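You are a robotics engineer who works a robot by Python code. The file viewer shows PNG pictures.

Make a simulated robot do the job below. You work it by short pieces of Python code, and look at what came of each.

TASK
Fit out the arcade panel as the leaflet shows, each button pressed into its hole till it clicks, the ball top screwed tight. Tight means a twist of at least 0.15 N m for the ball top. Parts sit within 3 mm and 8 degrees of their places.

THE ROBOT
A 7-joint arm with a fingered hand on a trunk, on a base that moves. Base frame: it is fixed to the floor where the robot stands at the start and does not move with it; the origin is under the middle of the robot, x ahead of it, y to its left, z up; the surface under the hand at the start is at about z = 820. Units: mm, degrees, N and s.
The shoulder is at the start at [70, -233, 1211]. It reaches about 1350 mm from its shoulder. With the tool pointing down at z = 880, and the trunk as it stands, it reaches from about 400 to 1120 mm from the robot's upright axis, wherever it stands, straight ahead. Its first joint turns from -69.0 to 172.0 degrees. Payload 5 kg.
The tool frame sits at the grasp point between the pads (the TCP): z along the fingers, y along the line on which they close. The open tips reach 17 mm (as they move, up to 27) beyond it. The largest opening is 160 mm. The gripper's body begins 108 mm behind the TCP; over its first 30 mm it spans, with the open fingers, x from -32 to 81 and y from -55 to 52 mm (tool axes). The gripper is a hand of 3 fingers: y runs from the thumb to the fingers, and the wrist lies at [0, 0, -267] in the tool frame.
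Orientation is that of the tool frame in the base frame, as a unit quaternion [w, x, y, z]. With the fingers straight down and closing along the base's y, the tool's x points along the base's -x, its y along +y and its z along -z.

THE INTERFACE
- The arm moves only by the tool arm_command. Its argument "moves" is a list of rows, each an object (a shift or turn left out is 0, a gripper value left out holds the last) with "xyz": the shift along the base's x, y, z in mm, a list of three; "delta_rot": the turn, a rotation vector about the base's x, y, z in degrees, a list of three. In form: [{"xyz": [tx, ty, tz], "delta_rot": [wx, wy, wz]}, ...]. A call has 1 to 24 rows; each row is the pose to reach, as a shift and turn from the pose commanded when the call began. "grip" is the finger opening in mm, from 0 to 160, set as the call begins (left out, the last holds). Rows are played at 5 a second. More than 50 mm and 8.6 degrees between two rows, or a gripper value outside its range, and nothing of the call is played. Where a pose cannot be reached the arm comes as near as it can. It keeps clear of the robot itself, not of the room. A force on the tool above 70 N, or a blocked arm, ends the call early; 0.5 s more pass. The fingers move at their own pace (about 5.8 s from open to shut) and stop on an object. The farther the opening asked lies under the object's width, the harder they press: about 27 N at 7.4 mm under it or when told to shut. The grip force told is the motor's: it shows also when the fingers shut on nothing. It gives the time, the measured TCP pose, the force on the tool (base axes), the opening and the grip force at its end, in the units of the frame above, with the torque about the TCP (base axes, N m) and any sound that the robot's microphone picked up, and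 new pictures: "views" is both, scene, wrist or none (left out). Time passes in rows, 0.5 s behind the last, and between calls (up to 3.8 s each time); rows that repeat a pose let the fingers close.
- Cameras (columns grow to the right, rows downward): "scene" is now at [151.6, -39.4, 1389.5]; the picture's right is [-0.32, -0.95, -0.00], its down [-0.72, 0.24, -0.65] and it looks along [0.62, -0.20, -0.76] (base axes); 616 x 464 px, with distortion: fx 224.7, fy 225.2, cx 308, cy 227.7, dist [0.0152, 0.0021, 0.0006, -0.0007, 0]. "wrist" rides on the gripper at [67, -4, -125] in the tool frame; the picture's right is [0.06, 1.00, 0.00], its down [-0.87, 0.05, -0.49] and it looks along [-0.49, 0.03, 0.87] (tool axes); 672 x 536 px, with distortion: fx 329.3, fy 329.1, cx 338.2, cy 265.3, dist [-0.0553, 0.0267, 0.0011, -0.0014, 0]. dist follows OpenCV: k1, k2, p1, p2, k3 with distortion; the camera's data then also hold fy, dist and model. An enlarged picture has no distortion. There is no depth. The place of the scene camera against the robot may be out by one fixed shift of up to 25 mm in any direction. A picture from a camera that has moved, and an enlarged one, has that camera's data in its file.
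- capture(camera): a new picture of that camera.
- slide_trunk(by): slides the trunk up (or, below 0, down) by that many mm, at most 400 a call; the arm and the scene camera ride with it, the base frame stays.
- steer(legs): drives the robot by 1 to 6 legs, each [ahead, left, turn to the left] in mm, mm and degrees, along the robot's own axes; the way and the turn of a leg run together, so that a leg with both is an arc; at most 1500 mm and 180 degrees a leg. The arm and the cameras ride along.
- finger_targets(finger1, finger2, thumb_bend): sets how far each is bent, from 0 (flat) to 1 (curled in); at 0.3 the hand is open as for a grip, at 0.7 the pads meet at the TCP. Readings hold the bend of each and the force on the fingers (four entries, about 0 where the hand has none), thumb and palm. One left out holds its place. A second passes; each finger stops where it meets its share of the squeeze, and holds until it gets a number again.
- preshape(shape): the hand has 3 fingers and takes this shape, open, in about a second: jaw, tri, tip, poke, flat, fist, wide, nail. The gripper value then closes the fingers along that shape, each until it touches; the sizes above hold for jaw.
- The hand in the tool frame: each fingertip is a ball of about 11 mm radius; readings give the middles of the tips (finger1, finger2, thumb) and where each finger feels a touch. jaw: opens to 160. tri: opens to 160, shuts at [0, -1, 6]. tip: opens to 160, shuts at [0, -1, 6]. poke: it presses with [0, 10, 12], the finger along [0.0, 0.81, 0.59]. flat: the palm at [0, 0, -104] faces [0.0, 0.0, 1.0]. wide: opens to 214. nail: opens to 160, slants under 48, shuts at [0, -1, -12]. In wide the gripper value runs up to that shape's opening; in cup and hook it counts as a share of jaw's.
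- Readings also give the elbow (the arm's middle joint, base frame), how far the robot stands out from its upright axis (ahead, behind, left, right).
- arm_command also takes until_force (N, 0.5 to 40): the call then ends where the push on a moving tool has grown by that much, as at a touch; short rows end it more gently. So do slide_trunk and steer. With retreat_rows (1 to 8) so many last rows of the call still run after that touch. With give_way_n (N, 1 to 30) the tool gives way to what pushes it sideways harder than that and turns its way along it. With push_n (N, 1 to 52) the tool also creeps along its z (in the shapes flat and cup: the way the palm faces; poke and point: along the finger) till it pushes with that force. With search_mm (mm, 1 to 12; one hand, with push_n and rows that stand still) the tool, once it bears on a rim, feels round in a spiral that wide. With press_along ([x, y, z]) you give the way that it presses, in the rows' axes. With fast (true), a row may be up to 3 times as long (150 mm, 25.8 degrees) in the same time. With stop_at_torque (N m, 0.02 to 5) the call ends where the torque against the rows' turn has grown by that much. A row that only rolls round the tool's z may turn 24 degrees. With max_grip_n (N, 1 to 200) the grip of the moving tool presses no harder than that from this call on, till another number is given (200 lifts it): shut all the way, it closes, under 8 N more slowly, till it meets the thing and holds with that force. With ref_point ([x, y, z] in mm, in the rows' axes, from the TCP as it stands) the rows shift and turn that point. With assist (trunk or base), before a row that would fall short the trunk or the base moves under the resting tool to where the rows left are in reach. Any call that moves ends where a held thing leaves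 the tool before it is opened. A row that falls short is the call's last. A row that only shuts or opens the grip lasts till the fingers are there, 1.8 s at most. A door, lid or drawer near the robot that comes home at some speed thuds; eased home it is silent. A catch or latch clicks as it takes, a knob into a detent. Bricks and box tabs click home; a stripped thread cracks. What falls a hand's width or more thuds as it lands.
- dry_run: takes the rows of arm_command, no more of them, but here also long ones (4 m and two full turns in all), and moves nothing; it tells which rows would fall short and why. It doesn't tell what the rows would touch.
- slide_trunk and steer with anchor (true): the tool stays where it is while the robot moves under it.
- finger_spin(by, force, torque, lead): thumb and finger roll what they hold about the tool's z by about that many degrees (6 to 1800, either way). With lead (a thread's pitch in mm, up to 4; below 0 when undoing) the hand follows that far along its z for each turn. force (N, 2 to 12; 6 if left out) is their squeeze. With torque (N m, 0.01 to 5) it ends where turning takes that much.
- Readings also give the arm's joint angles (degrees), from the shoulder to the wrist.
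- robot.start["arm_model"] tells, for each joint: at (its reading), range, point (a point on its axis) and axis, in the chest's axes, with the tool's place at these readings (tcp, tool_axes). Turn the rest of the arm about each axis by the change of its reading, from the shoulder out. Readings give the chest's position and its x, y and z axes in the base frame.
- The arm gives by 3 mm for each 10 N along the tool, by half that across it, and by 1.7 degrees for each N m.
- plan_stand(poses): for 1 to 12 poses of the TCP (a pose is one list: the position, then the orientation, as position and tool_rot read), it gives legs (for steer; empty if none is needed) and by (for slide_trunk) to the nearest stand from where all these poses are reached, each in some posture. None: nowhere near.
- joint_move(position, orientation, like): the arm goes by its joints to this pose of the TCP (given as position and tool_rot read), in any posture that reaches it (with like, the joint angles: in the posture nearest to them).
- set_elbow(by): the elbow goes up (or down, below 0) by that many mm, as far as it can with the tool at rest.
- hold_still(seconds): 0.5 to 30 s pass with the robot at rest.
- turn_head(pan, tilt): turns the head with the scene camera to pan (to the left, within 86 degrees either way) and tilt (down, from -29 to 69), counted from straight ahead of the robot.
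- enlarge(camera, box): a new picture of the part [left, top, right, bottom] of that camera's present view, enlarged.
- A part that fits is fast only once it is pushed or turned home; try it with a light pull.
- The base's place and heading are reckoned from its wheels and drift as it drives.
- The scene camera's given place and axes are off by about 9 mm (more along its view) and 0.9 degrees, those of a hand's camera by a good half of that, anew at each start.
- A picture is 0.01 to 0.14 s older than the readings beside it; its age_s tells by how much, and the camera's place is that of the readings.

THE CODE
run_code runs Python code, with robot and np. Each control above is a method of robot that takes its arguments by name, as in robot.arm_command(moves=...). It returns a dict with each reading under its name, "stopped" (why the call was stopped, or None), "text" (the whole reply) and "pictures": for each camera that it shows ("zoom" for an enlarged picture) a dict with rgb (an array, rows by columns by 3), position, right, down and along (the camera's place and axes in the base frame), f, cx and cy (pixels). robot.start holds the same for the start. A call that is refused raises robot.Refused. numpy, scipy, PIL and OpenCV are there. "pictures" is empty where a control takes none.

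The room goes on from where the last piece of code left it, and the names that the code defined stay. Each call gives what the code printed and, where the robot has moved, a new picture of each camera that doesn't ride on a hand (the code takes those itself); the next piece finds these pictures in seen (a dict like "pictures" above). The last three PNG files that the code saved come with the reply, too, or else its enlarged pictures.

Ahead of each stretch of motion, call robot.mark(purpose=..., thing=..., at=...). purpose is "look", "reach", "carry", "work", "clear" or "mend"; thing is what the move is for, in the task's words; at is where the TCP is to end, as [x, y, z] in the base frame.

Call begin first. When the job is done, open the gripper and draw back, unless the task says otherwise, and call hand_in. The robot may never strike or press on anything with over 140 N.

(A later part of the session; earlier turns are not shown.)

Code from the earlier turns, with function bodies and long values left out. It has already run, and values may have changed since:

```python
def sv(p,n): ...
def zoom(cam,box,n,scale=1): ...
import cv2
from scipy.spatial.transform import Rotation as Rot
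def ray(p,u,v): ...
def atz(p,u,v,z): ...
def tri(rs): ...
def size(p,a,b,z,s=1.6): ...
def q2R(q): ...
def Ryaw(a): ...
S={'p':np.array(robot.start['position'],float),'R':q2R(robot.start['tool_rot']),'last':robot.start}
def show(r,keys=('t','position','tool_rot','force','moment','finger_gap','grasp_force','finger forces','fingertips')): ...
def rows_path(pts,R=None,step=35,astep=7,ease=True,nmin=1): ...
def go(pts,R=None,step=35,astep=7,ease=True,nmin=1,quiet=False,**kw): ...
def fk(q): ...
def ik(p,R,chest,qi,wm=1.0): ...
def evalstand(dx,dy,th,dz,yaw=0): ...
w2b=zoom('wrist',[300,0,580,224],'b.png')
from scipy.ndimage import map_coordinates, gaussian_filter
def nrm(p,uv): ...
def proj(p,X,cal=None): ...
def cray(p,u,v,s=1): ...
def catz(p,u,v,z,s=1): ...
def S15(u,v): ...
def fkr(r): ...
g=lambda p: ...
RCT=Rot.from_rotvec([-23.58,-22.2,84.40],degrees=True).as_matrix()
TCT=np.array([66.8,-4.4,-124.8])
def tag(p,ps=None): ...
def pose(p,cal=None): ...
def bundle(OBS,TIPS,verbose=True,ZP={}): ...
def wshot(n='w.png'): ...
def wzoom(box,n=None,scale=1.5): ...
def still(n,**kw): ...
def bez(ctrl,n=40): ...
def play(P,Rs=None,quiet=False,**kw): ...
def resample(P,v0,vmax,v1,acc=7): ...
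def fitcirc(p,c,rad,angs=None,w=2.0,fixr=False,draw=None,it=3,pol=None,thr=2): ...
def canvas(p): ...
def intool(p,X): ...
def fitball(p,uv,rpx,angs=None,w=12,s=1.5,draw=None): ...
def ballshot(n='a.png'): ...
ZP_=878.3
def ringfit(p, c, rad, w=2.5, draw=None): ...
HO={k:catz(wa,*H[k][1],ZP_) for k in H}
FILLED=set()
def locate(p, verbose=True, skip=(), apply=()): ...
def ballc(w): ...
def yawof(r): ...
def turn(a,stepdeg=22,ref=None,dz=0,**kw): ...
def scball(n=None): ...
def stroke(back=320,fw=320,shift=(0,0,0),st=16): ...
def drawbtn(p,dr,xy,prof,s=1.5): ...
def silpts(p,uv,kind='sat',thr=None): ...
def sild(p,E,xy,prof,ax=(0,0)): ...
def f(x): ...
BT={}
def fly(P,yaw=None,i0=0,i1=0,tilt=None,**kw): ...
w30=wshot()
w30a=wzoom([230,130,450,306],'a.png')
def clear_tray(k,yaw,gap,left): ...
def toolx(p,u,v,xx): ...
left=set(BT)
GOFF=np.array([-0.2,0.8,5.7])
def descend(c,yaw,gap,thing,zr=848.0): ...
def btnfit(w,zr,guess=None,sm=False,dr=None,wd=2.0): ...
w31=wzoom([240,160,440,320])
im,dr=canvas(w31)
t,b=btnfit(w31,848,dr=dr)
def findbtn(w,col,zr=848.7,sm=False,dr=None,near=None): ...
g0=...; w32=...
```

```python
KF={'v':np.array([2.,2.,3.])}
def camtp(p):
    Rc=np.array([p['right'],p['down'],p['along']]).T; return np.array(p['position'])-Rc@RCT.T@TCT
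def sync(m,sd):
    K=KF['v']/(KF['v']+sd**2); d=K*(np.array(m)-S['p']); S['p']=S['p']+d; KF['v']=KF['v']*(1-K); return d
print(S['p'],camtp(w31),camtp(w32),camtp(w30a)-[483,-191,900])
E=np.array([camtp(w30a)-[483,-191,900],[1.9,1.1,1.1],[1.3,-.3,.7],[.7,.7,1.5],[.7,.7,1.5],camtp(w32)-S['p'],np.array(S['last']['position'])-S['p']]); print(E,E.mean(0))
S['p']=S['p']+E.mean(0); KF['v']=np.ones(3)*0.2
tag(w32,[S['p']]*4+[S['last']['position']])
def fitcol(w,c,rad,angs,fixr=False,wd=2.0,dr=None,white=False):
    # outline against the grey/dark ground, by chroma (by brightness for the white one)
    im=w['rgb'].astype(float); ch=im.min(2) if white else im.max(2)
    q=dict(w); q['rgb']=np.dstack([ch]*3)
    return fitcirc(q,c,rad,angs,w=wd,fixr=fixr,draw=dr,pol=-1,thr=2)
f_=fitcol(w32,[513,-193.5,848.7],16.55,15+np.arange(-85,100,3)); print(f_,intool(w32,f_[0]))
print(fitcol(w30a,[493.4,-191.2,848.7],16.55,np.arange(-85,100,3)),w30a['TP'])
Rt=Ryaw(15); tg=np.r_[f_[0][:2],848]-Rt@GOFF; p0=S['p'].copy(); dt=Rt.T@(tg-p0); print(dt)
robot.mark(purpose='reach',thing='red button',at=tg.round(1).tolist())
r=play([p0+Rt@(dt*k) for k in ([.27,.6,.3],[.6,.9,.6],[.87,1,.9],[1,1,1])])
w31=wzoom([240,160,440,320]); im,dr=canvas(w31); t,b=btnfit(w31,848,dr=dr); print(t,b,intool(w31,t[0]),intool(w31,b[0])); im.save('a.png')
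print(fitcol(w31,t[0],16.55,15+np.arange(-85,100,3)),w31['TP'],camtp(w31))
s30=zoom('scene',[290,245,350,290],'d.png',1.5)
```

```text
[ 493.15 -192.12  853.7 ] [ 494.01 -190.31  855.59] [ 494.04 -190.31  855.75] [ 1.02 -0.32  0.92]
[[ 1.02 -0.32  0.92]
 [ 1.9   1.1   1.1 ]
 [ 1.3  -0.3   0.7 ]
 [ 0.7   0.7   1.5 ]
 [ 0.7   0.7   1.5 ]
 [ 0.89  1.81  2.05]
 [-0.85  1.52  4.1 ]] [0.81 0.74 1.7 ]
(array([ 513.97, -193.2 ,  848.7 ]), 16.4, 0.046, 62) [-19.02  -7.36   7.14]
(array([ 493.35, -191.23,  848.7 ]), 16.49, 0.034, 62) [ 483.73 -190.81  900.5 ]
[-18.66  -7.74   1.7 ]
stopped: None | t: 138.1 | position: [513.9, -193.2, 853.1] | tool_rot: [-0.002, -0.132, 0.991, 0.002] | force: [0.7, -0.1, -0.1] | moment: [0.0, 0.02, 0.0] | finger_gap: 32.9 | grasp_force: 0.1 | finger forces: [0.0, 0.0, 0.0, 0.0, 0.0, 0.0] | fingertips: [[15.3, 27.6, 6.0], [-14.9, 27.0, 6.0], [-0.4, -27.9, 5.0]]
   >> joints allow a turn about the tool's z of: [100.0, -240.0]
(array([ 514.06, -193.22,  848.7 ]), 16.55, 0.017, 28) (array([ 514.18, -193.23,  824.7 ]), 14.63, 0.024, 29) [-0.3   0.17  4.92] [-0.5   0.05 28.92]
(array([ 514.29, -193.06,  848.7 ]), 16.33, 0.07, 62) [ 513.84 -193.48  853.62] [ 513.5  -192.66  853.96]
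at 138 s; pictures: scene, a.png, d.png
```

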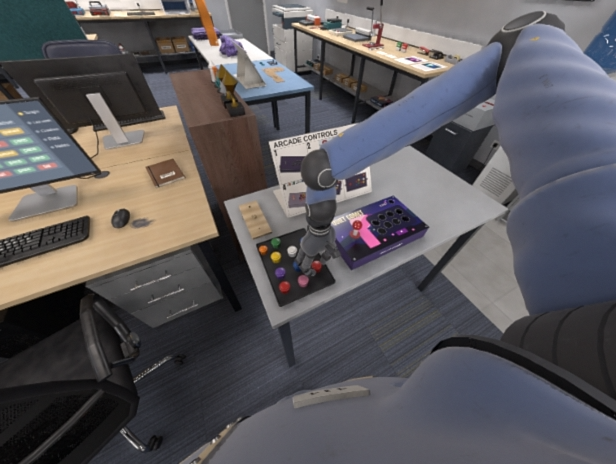

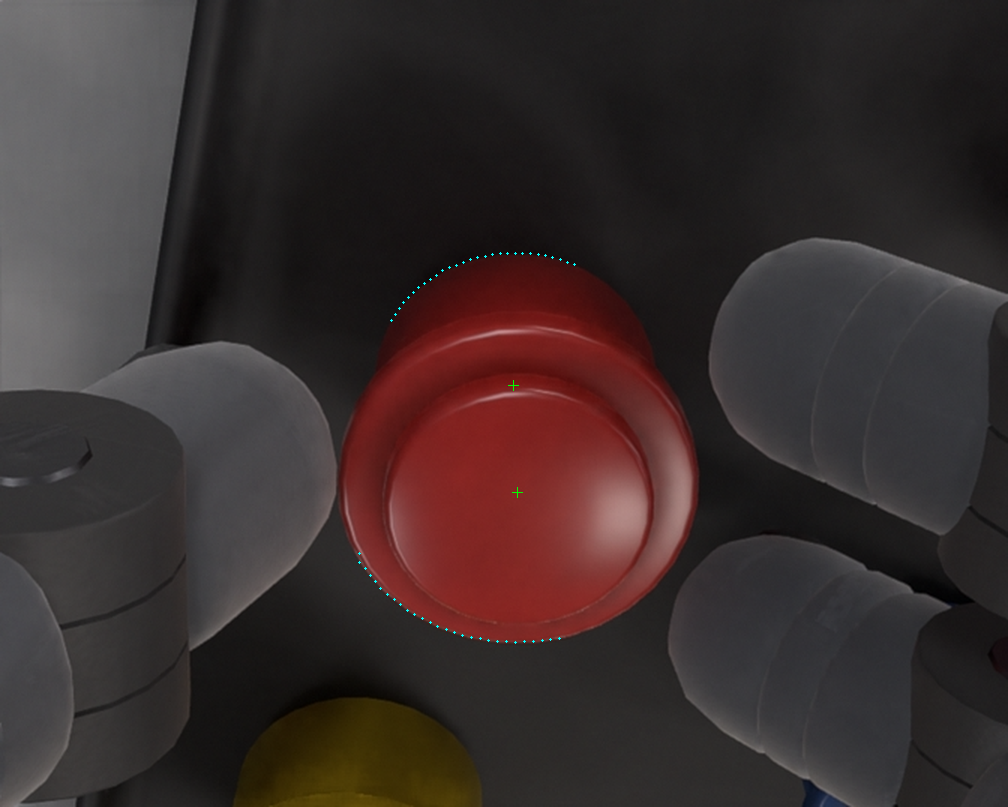

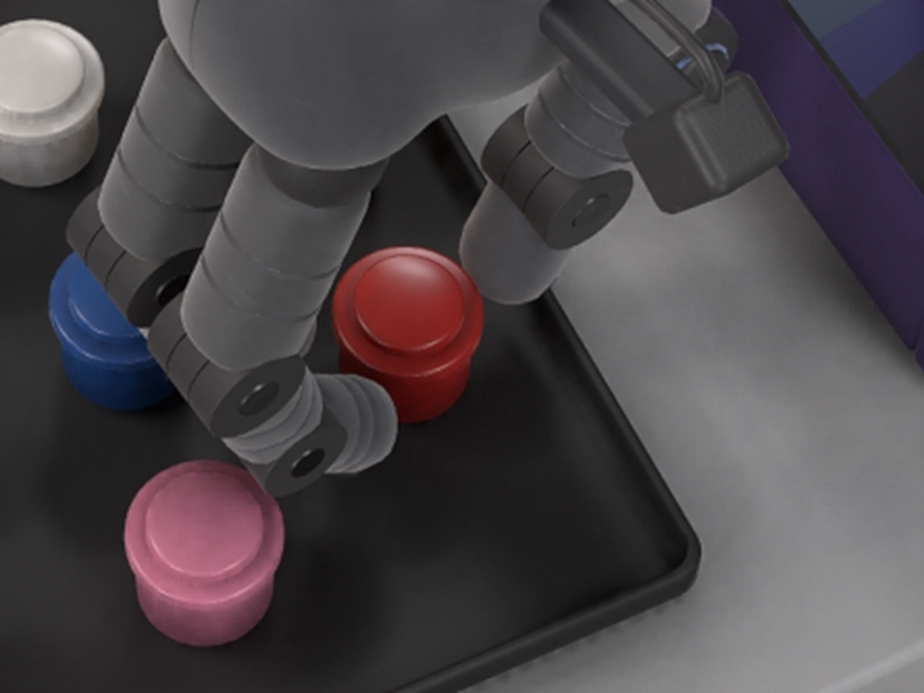

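```python
r=play([S['p']]*2,grip=0,max_grip_n=10)
w33=wzoom([240,160,440,320]); im,dr=canvas(w33); t,b=btnfit(w33,848,dr=dr,wd=3); print(t,b,intool(w33,t[0]),intool(w33,b[0])); im.save('a.png')
s30=zoom('scene',[290,245,350,290],'d.png',1.5)
```

```text
stopped: None | t: 139.3 | position: [513.5, -193.4, 853.1] | tool_rot: [-0.001, -0.132, 0.991, 0.002] | force: [0.1, -0.5, 0.1] | moment: [-0.02, 0.01, 0.01] | finger_gap: 24.9 | grasp_force: 6.7 | finger forces: [3.1, 3.7, 0.1, 0.1, 6.4, 0.0] | fingertips: [[14.9, 23.1, 5.5], [-14.9, 22.5, 5.9], [0.1, -23.1, 4.6]]
   >> mean force: [-0.13, 0.23, 0.04]
   >> touch: [[9.0, 17.0, 6.1], [-10.9, 17.9, 6.6], [0.3, -13.9, 5.1]]
   >> joints allow a turn about the tool's z of: [100.0, -240.0]
(array([ 513.85, -190.8 ,  848.7 ]), 16.55, 0.019, 28) (array([ 513.83, -191.26,  824.7 ]), 14.63, 0.042, 29) [-0.92  2.61  4.93] [-0.86  2.08 28.93]
at 139 s; pictures: scene, a.png, d.png
```

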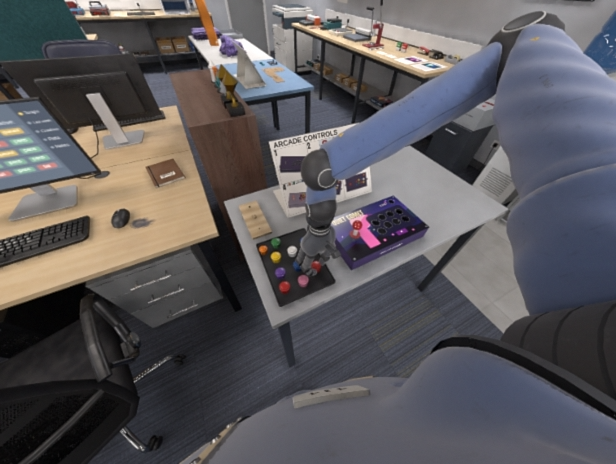

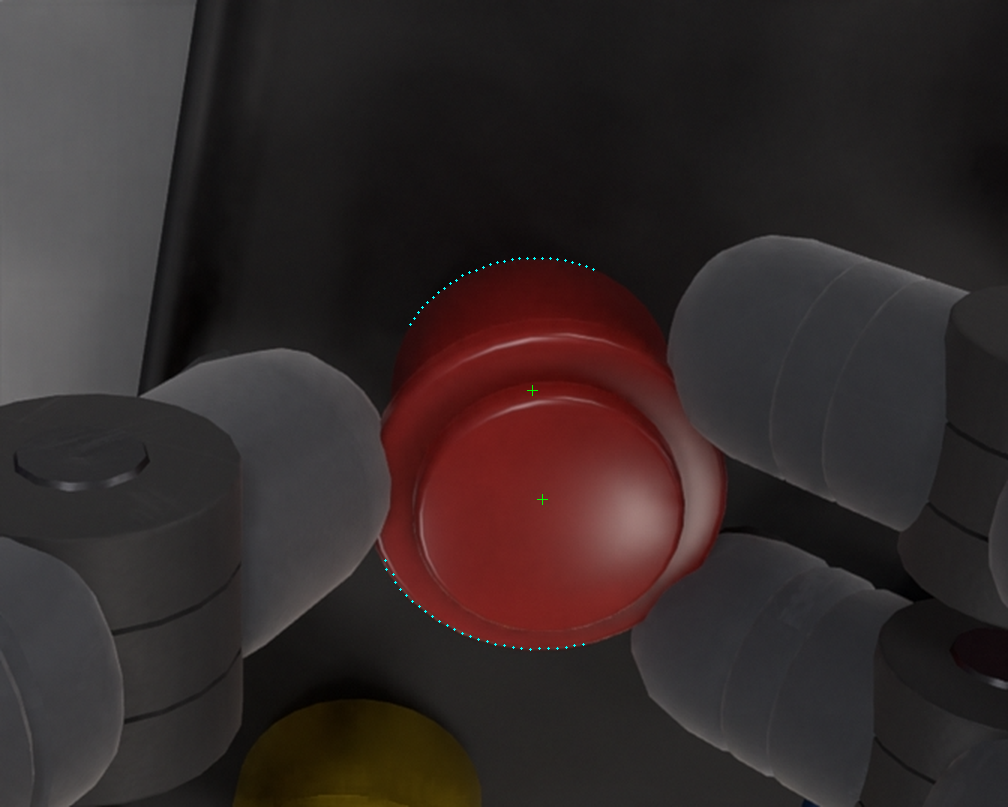

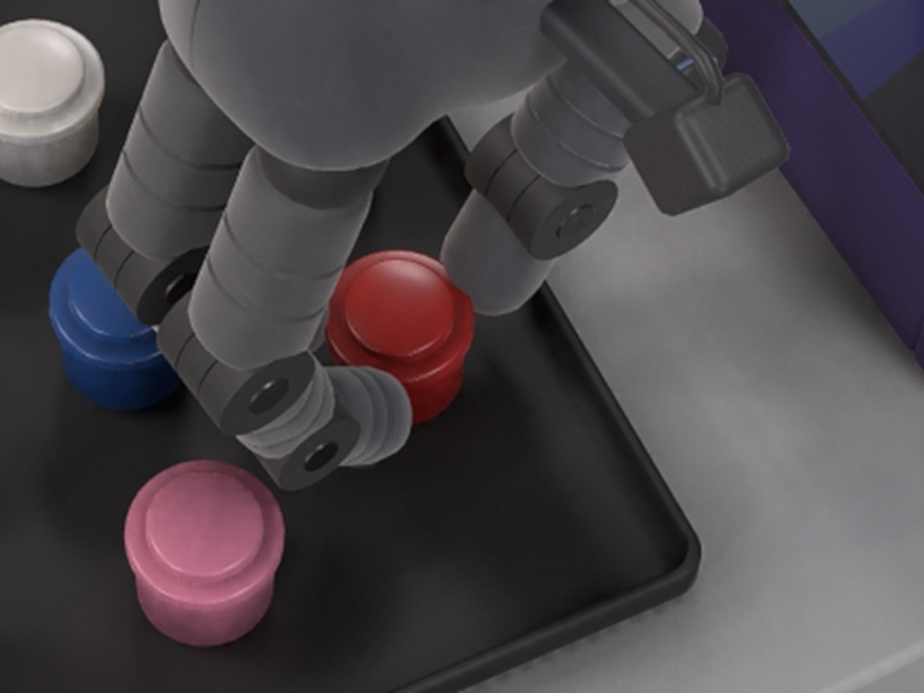

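```python
GOFF=np.array([-0.5,2.0,5.7]); HOLD=np.array([-0.8,2.1,29.5])
def handsph(held):
    L=[]
    for sx in (15,-15):
        for a,b in (((sx,30,6),(sx,49,-14)),((sx,49,-14),(sx,61,-53))):
            L+=[(*(np.array(a)*(1-t)+np.array(b)*t),12.5) for t in np.linspace(0,1,5)]
    for a,b in (((0,-32,5),(0,-42,-19)),((0,-42,-19),(0,-63,-55))):
        L+=[(*(np.array(a)*(1-t)+np.array(b)*t),14) for t in np.linspace(0,1,5)]
    if held: L+=[(12*np.cos(a),2+12*np.sin(a),z,4) for a in np.arange(0,6.28,.5) for z in (6,16,26)]
    return np.array(L)
def ballclear(P,y0,y1,held):
    Hs=handsph(held); m=1e9; P=np.array(P)
    for s in np.linspace(0,len(P)-1,80):
        p=np.array([np.interp(s,np.arange(len(P)),P[:,j]) for j in range(3)]); Q=p+Hs[:,:3]@Ryaw(y0+(y1-y0)*s/(len(P)-1)).T
        m=min(m,(np.linalg.norm(Q-[573.3,-362,927],axis=1)-Hs[:,3]-17.5).min())
    return round(m,1)
def carry(hole,thing,yaw=0,hz=10,top=1022):
    tg=HO[hole]-Ryaw(yaw)@HOLD
    robot.mark(purpose='carry',thing=thing,at=(tg-[0,0,9]).round(1).tolist())
    tg=tg+[0,0,hz]; p0=S['p'].copy()
    while True:
        P=resample(np.vstack([p0,bez([p0+[0,0,30],[p0[0],p0[1],top-25],[tg[0],tg[1],top+25],tg])]),7,34,5,acc=7)
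        c=ballclear([p0]+list(P),S['yaw'],yaw,True)
        if c>14: break
        top+=8
    print('rows',len(P),'ball clearance',c,'top',P[:,2].max())
    return fly(P,yaw=yaw,i0=3,i1=3)
def hovercheck(hole,sm=False,zin=5.6):
    wf=wshot(); wz=wzoom([240,150,440,310]); locate(wf,apply=[wz])
    im,dr=canvas(wz); t,b=btnfit(wz,wz['TP'][2]-zin,dr=dr,wd=3,sm=sm)
    print('rim',t,intool(wz,t[0])); print('bottom',b,intool(wz,b[0])); print('hole',HO[hole],ringfit(wz,HO[hole],12.57 if sm else 15.57),'S.p',S['p'],S['last']['position'],camtp(wf))
    im.save('a.png'); return wz,t[0],b[0]
r=carry('f1','red button')
wz,t,b=hovercheck('f1')
s30=zoom('scene',[345,195,415,248],'d.png',1.5)
```

```text
rows 17 ball clearance 18.7 top 994.2603113598229
stopped: None | t: 143.2 | position: [596.8, -465.2, 916.6] | tool_rot: [0.0, -0.003, 1.0, -0.001] | force: [0.2, -0.6, 0.5] | moment: [-0.01, -0.01, 0.02] | finger_gap: 24.0 | grasp_force: 10.0 | finger forces: [4.5, 4.9, 0.0, 0.0, 9.0, 0.1] | fingertips: [[14.9, 23.1, 5.5], [-14.9, 22.5, 5.9], [0.1, -23.1, 4.6]]
   >> touch: [[8.9, 17.1, 5.7], [-9.7, 16.3, 7.0], [0.1, -12.9, 4.9]]
   >> joints allow a turn about the tool's z of: [120.0, -220.0]
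locate ['f4', 'n1', 'n2', 'n3', 'n4', 'dot2', 'dot3', 'dot5', 'dot6', 'dot7'] rms 0.33 TP [ 596.95 -465.    917.52] d [-0.29  0.47  0.34  0.04 -0.1   0.16] sd [0.11 0.08 0.15 0.09 0.14 0.03]
rim (array([ 597.77, -461.79,  912.62]), 16.55, 0.071, 28) [-0.85  3.19  4.91]
bottom (array([ 597.57, -462.65,  888.62]), 14.63, 0.028, 29) [-0.63  2.29 28.9 ]
hole [ 598.46 -463.54  878.3 ] (array([ 598.75, -463.31,  878.3 ]), np.float64(15.706817489802443), 32) S.p [ 597.66 -465.64  917.8 ] [596.8, -465.2, 916.6] [ 596.81 -465.41  916.51]
at 143 s; pictures: scene, w.png, a.png, d.png
```

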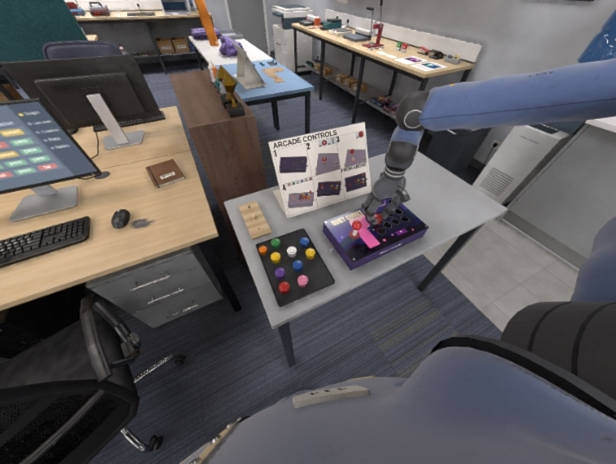

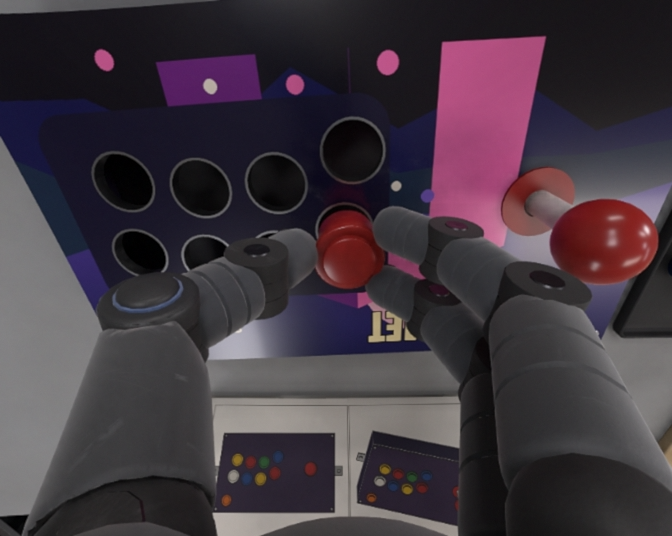

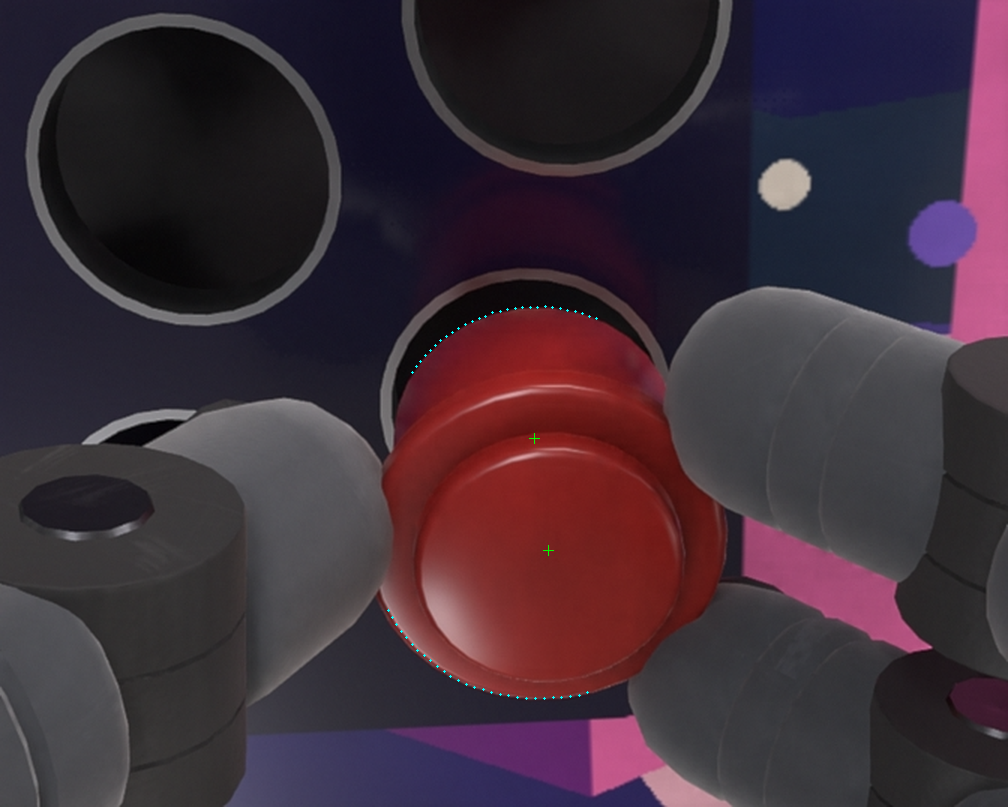

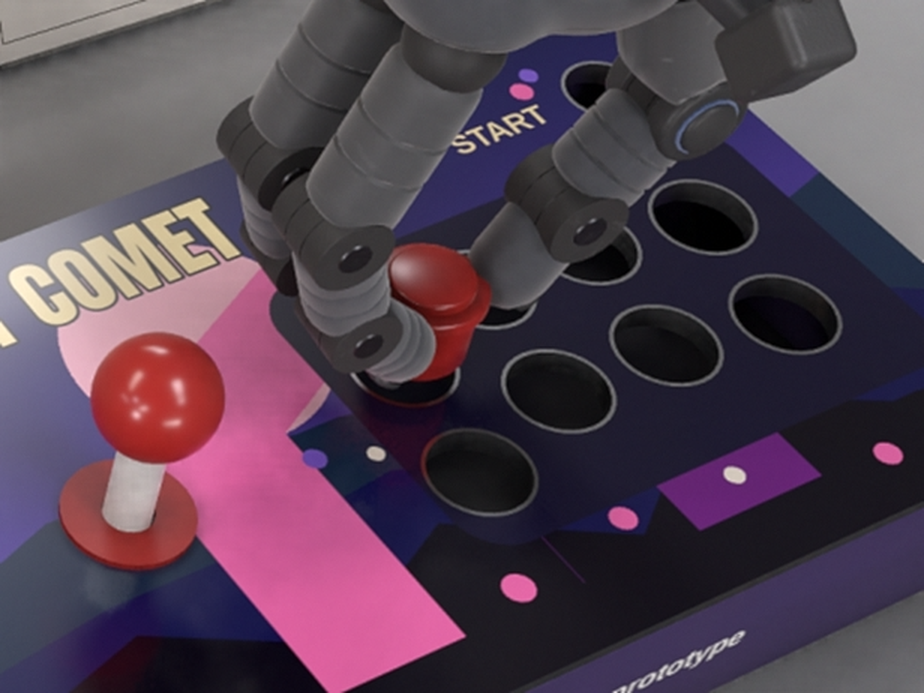

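```python
def insert(hole,wz,t,b,depth=10,hc=None):
    hc=HO[hole] if hc is None else hc
    aim=b+(t-b)*(3/24)
    xy=S['p'][:2]+(hc-aim)[:2]; z0=S['p'][2]-(b[2]-0.5-ZP_)   # commanded z at which the foot meets the panel's top
    zs=[z0+5,z0+2,z0+0.3,z0-1.2]+list(np.linspace(z0-3.2,z0-depth,3))
    r=play([[*xy,z] for z in zs],until_force=3); S['p'][:2]=xy; S['z0']=z0
    print('depth',z0-S['p'][2]); return r
r=insert('f1',wz,t,b,hc=np.array([598.55,-463.45,ZP_]))
w=wzoom([240,150,440,310],'a.png')
s30=zoom('scene',[350,200,405,241],'d.png',1.5)
```

```text
stopped: None | t: 144.9 | position: [599.2, -466.2, 897.9] | tool_rot: [0.0, -0.003, 1.0, -0.001] | force: [-1.2, 1.5, 0.3] | moment: [0.03, 0.0, 0.01] | finger_gap: 24.1 | grasp_force: 9.9 | finger forces: [5.0, 5.6, 0.0, 0.0, 8.8, 0.0] | fingertips: [[14.9, 23.1, 5.5], [-14.9, 22.5, 5.9], [0.0, -21.9, 4.8]]
   >> touch: [[9.0, 17.7, 5.5], [-9.7, 16.6, 6.4], [0.2, -12.4, 5.9]]
   >> joints allow a turn about the tool's z of: [120.0, -220.0]
depth 10.0
at 145 s; pictures: scene, a.png, d.png
```

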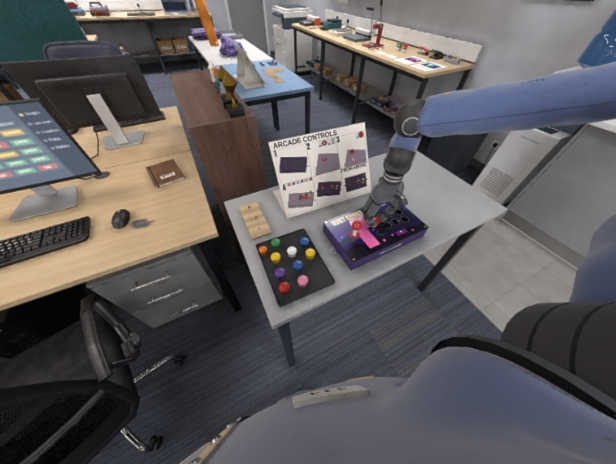

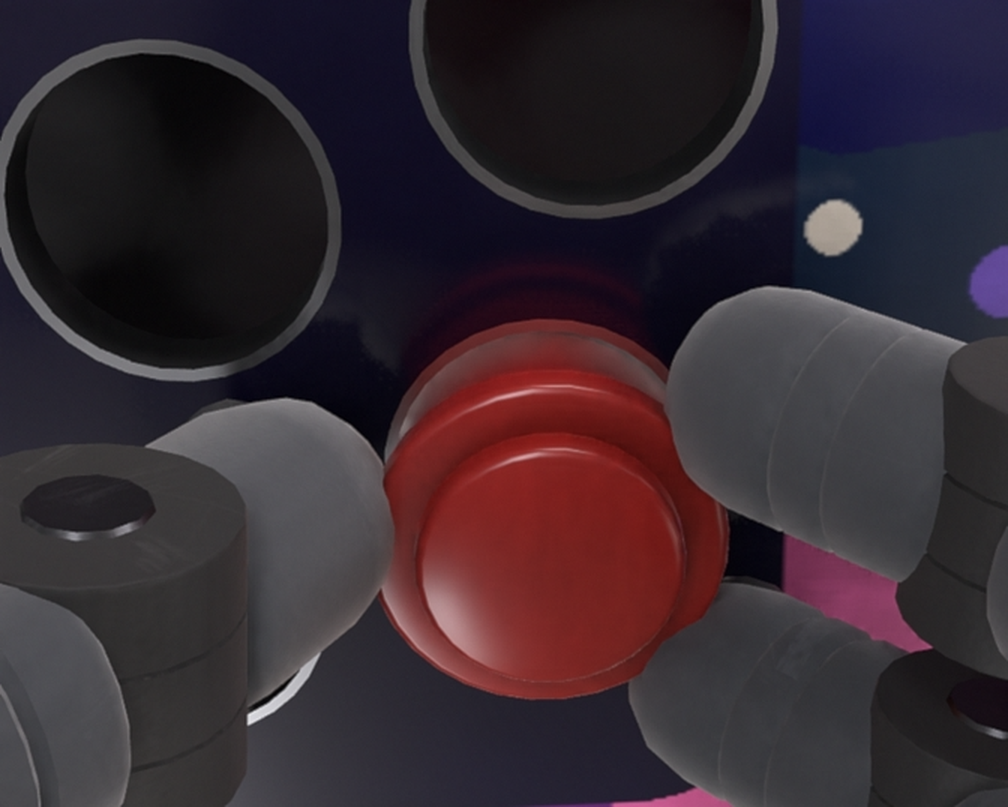

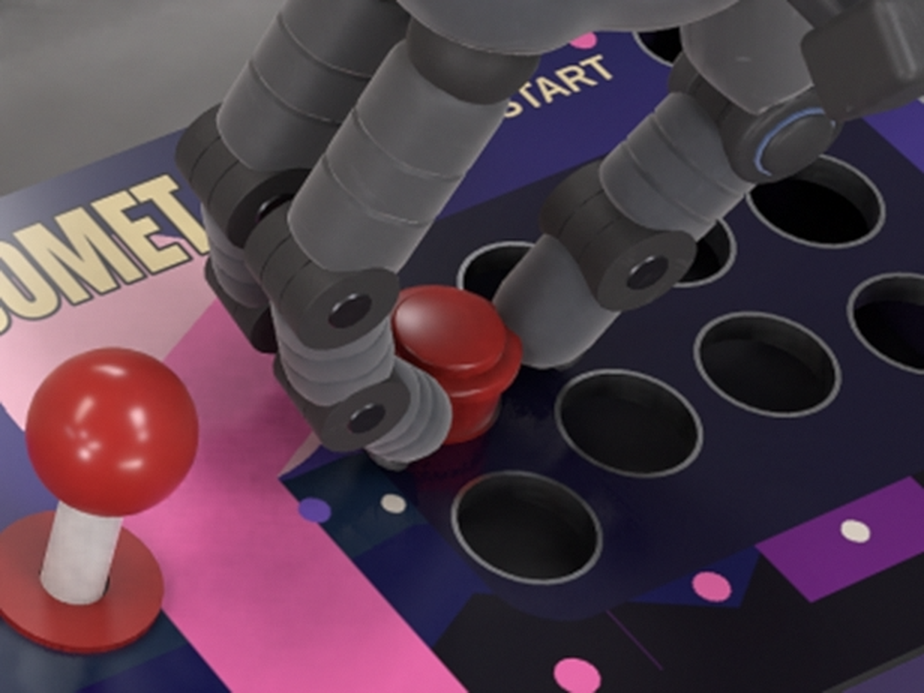

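```python
robot.mark(purpose='work',thing='red button',at=[598.5,-464,898])
r=play([S['p']],grip=33)
wf=wshot(None); w=wzoom([240,150,440,310],'a.png'); locate(wf,apply=[w])
def btnheight(w,hole,sm=False,zg=None,dr=None):
    rr=13.6 if sm else 16.5; im=gaussian_filter(w['rgb'].astype(float).max(2),0.8); best=[]
    A=np.radians(S['yaw']+np.arange(-50,20,3))
    for z in np.arange(879,897,0.1):
        v=[]
        for d in (-0.3,0.3):
            uv=proj(w,np.c_[HO[hole][0]+(rr+d)*np.cos(A),HO[hole][1]+(rr+d)*np.sin(A),z+0*A]); v.append(map_coordinates(im,[uv[:,1],uv[:,0]],order=1).mean())
        best.append((v[0]-v[1],z))
    return round(max(best)[1]-ZP_,1)
print('rim height',btnheight(w,'f1'))
s30=zoom('scene',[350,200,405,241],'d.png',1.5)
```

```text
stopped: None | t: 146.0 | position: [597.6, -466.1, 898.8] | tool_rot: [0.0, -0.003, 1.0, -0.001] | force: [0.2, 1.0, -0.7] | moment: [-0.01, 0.01, 0.01] | finger_gap: 31.3 | grasp_force: 0.0 | finger forces: [0.0, 0.0, 0.1, 0.0, 0.1, 0.0] | fingertips: [[15.2, 26.6, 6.2], [-14.6, 26.9, 7.0], [-0.3, -27.7, 5.2]]
   >> mean force: [-0.14, 0.74, 0.09]
   >> joints allow a turn about the tool's z of: [120.0, -220.0]
locate ['f4', 'n1', 'n2', 'n3', 'n4', 'dot2', 'dot3', 'dot5', 'dot6', 'dot7'] rms 0.39 TP [ 597.76 -466.23  897.77] d [-0.55  0.18 -0.03 -0.02 -0.11  0.11] sd [0.06 0.05 0.13 0.08 0.12 0.02]
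rim height 4.4
at 146 s; pictures: scene, a.png, d.png
```

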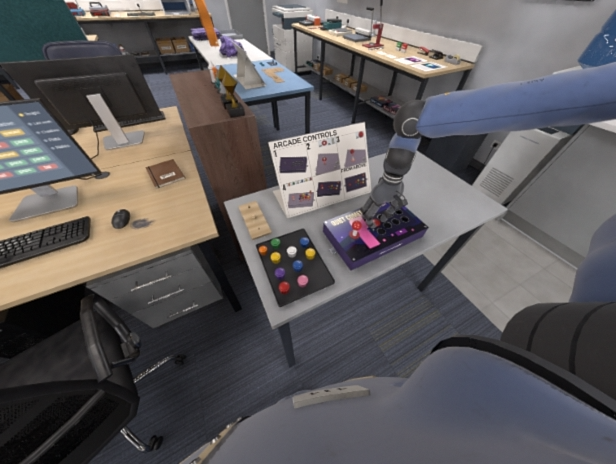

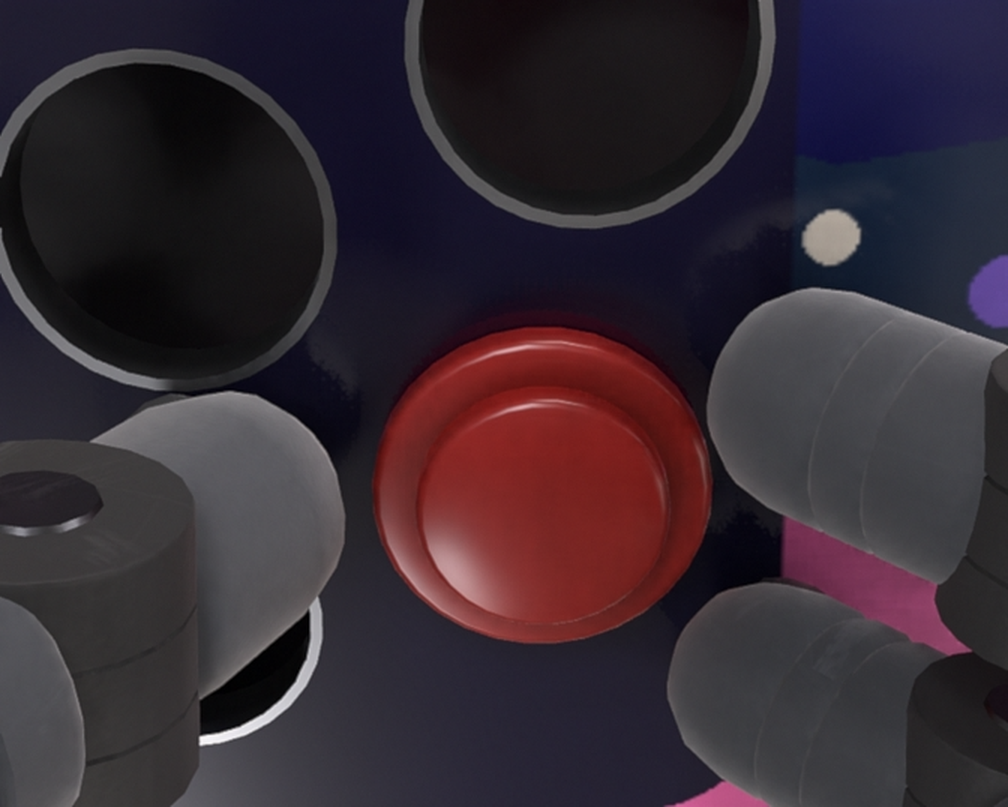

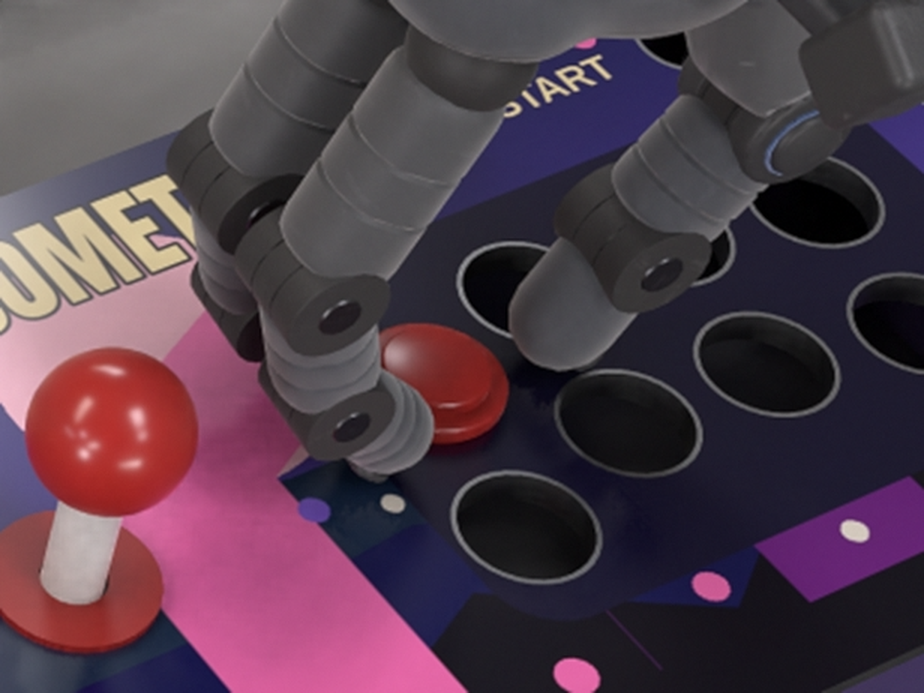

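```python
PC=np.array([0,4.6,0])
def pressxy(hole,w): return (HO[hole]-S['R']@PC+(S['p']-w['TP']))[:2]
xy=pressxy('f1',w)
robot.mark(purpose='work',thing='red button',at=[*xy.round(1).tolist(),900])
r=play([[*S['p'][:2],904],[*xy,908.5]],quiet=True)
r=play([[*xy,z] for z in (908.3,908,907.6,907.2,906.6,906)],grip=1,quiet=False)
r=play([[*xy,z] for z in np.arange(904.5,884,-1.5)],until_force=25); S['p'][:2]=xy
wf=wshot(None); w=wzoom([240,150,440,310],'a.png'); locate(wf,apply=[w])
s30=zoom('scene',[350,200,405,241],'d.png',1.5)
```

```text
stopped: None | t: 149.3 | position: [598.0, -468.3, 906.0] | tool_rot: [0.0, -0.003, 1.0, -0.001] | force: [0.3, -1.0, -0.5] | moment: [-0.02, 0.01, -0.02] | finger_gap: 0.0 | grasp_force: 3.0 | finger forces: [0.1, 0.1, 0.0, 0.0, 0.0, 0.0] | fingertips: [[15.1, 7.0, 5.9], [-14.2, 5.6, 5.7], [-1.0, -8.5, 3.7]]
   >> joints allow a turn about the tool's z of: [120.0, -220.0]
stopped: stopped in row 10: the force on the tool changed by as much as was asked; the commanded pose now lies on the row's line, as far along as the tool got | t: 151.9 | position: [599.9, -468.5, 903.1] | tool_rot: [0.001, -0.004, 1.0, 0.003] | force: [-0.4, -1.0, 3.9] | moment: [0.0, -0.01, 0.02] | finger_gap: 0.0 | grasp_force: 10.4 | finger forces: [0.1, 0.0, 0.0, 0.0, 0.0, 0.0] | fingertips: [[14.7, 4.2, 5.6], [-15.3, 4.1, 5.0], [-0.6, -7.0, 3.6]]
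   >> joints allow a turn about the tool's z of: [120.0, -220.0]
   >> heard: snap
   >> stopped in row 10: the force on the tool changed by as much as was asked; the commanded pose now lies on the row's line, as far along as the tool got
locate ['f3', 'f4', 'n1', 'n2', 'n3', 'n4', 'dot2', 'dot3', 'dot5', 'dot6', 'dot7'] rms 0.38 TP [ 599.84 -467.24  903.64] d [-0.11  0.91  0.64  0.1  -0.03  0.1 ] sd [0.06 0.05 0.12 0.08 0.11 0.02]
at 152 s; pictures: scene, a.png, d.png
```

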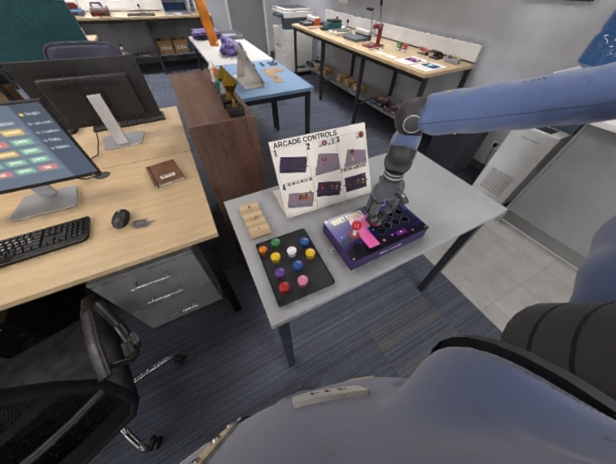

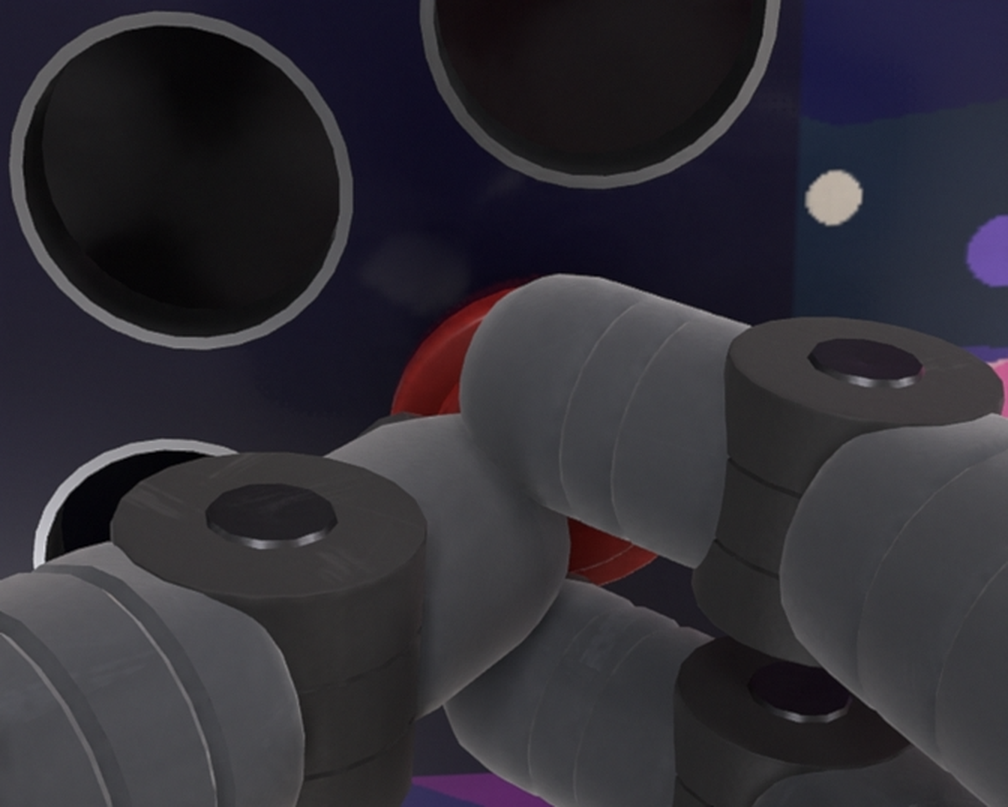

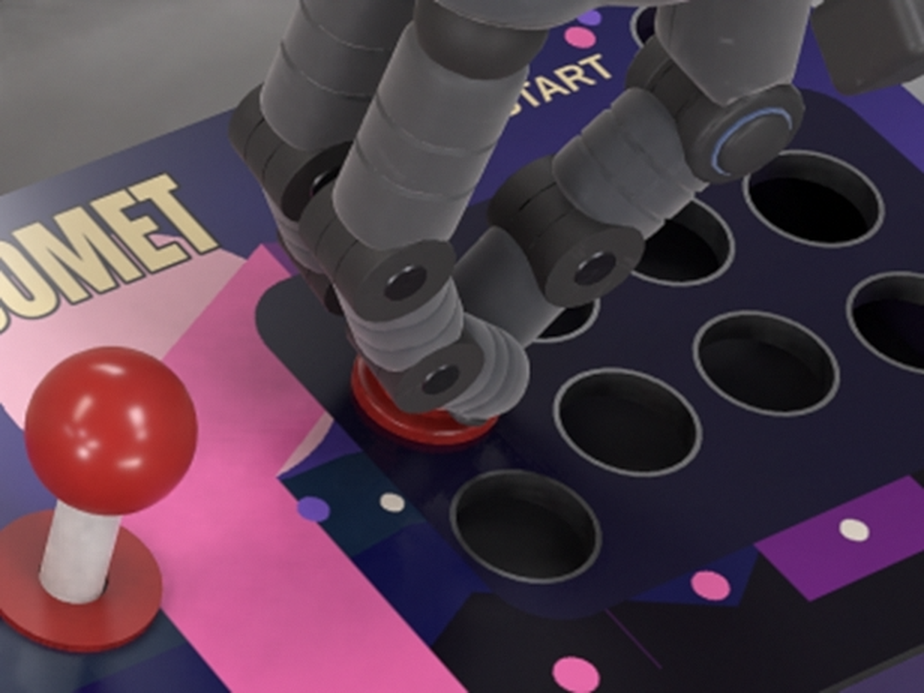

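```python
FILLED.add('f1'); left=set(BT)-{'redR'}
BT['yellowR'][:2]=[570.3,-192.5]; BT['white'][:2]=[599.3,-132.8]; BT['blueF'][:2]=[624.8,-189]
for k in ('blueN','purple','yellowL','green','orange'):
    f_=fitcol(w2b,np.r_[BT[k][:2],848.7],13.6 if k=='orange' else 16.6,np.arange(-20,130,4)); print(k,f_); BT[k][:2]=f_[0][:2]+[0,-0.3]
def clear_tray(k,yaw,gap,left):
    c=np.r_[BT[k][:2],848]; R=Rot.from_euler('z',yaw,degrees=True); out=[(99,'')]; h=gap/2+11
    for (tx,ty,rad,sl) in ((15,h-2.2,10.5,48),(-15,h-2.2,10.5,48),(0,-h-2.4,11.5,70)):
        pts=[c+R.apply([tx,ty+np.sign(ty)*s*np.cos(np.radians(sl)),s*np.sin(np.radians(sl))]) for s in range(0,30,3)]
        for j in left-{k}:
            rr=13.6 if j=='orange' else 16.6
            out.append((round(float(min(min(np.hypot(max(np.linalg.norm(p[:2]-BT[j][:2])-r_,0),max(p[2]-z_,0))-rad for r_,z_ in ((rr,849.5),(rr-4.8,853.5))) for p in pts)),1),j))
    return min(out)
def bestyaw(k,left,need=3):
    for y in sorted(range(-60,61,4),key=abs):
        c=clear_tray(k,y,27 if k=='orange' else 33,left)
        if c[0]>=need: return y,c
l=set(left)
for k in ('blueF','yellowR','green','blueN','redL','white','yellowL','orange'): print(k,bestyaw(k,l)); l.discard(k)
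def reach(k,thing,top=1000):
    yaw=bestyaw(k,left)[0]; sm=k=='orange'
    tg=np.r_[BT[k][:2],848]-Ryaw(yaw)@GOFF
    robot.mark(purpose='reach',thing=thing,at=tg.round(1).tolist())
    tg=tg+[0,0,32]; p0=S['p'].copy()
    while True:
        P=resample(np.vstack([p0,bez([p0+[0,0,12],[p0[0],p0[1],top+25],[tg[0],tg[1],top-25],tg])]),10,36,5,acc=8)
        c=ballclear([p0]+list(P),S['yaw'],yaw,False)
        if c>12 or top>1100: break
        top+=8
    print('rows',len(P),'ball clearance',c,'top',P[:,2].max())
    r=fly(P,yaw=yaw,i0=2,i1=3,grip=27 if sm else 33)
    w=wzoom([230,130,450,306]); KF['v']=np.array([.15,.15,1.0]); sync(r['position'],1.1); sync(camtp(w),1.1); tag(w,[S['p']]*6)
    im,dr=canvas(w)
    f_=fitcol(w,np.r_[BT[k][:2],848.7],13.6 if sm else 16.5,yaw+np.arange(-85,90,3),wd=3,dr=dr,white=k=='white'); im.save('h.png')
    print('seen',f_,'expected',BT[k])
    assert np.linalg.norm(f_[0][:2]-BT[k][:2])<3 and f_[3]>45 and f_[2]<0.15,'button not where expected'
    return f_[0]
def grab(k,c,thing):
    sm=k=='orange'
    r=descend(c,S['yaw'],27 if sm else 33,thing)
    w=wzoom([240,160,440,320]); im,dr=canvas(w); t,b=btnfit(w,848,dr=dr,sm=sm,wd=2.5); im.save('g.png'); e=intool(w,t[0]); print('before closing',t,e,S['p'],camtp(w))
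    assert np.linalg.norm((e-GOFF)[:2])<2.5 and t[3]>22 and t[2]<0.15,'button not between the tips'
    r=play([S['p']]*2,grip=0,max_grip_n=10)
    assert min(r['finger forces'][i] for i in (0,1,4))>1,'no three-point hold'
c=reach('blueF','blue button'); grab('blueF',c,'blue button')
w=wzoom([240,160,440,320],'a.png')
```

```text
blueN (array([ 536.05, -135.13,  848.7 ]), 16.84, 0.061, 38)
purple (array([527.73, -70.04, 848.7 ]), 16.35, 0.027, 38)
yellowL (array([593.41, -71.59, 848.7 ]), 16.72, 0.016, 38)
green (array([654.84, -86.46, 848.7 ]), 16.65, 0.018, 38)
orange (array([638.25, -36.64, 848.7 ]), 13.55, 0.059, 38)
blueF (-16, (3.4, 'white'))
yellowR (0, (4.5, 'white'))
green (-36, (3.8, 'orange'))
blueN (0, (6.3, 'purple'))
redL (0, (3.1, 'pink'))
white (0, (3.8, 'yellowL'))
yellowL (0, (6.5, 'orange'))
orange (0, (82.6, 'purple'))
rows 14 ball clearance 16.7 top 977.7048793976996
stopped: None | t: 155.1 | position: [623.5, -189.5, 884.8] | tool_rot: [-0.001, 0.136, 0.991, 0.001] | force: [-0.4, -0.3, 0.0] | moment: [-0.03, 0.01, 0.01] | finger_gap: 33.1 | grasp_force: 0.0 | finger forces: [0.1, 0.1, 0.0, 0.0, 0.0, 0.1] | fingertips: [[14.8, 27.4, 5.8], [-14.6, 26.5, 6.2], [-0.3, -27.5, 5.1]]
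   >> joints allow a turn about the tool's z of: [80.0, -270.0]
seen (array([ 625.12, -189.14,  848.7 ]), 16.33, 0.069, 59) expected [ 624.8 -189.   852.3]
stopped: None | t: 156.4 | position: [624.7, -191.4, 851.5] | tool_rot: [-0.002, 0.136, 0.991, 0.002] | force: [0.5, 0.4, -0.5] | moment: [-0.02, 0.01, -0.03] | finger_gap: 33.1 | grasp_force: 0.0 | finger forces: [0.1, 0.0, 0.0, 0.1, 0.0, 0.1] | fingertips: [[14.8, 27.4, 5.8], [-14.6, 26.5, 6.2], [-0.3, -27.5, 5.1]]
   >> joints allow a turn about the tool's z of: [80.0, -270.0]
before closing (array([ 625.96, -188.35,  848.7 ]), 16.55, 0.048, 28) [-0.42  2.98  4.2 ] [ 624.09 -190.92  853.7 ] [ 626.2  -191.29  852.68]
stopped: None | t: 157.5 | position: [625.1, -191.2, 851.8] | tool_rot: [-0.002, 0.136, 0.991, 0.002] | force: [0.0, 0.2, 0.3] | moment: [0.01, -0.02, 0.02] | finger_gap: 24.1 | grasp_force: 9.5 | finger forces: [4.8, 4.0, 0.1, 0.1, 8.7, 0.0] | fingertips: [[14.8, 22.4, 6.0], [-14.8, 21.9, 6.2], [-0.1, -22.6, 5.1]]
   >> mean force: [-0.19, -0.19, 0.15]
   >> touch: [[11.3, 15.9, 6.0], [-10.2, 15.0, 5.6], [1.3, -13.6, 5.2]]
   >> joints allow a turn about the tool's z of: [80.0, -270.0]
at 158 s; pictures: scene, h.png, g.png, a.png
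```

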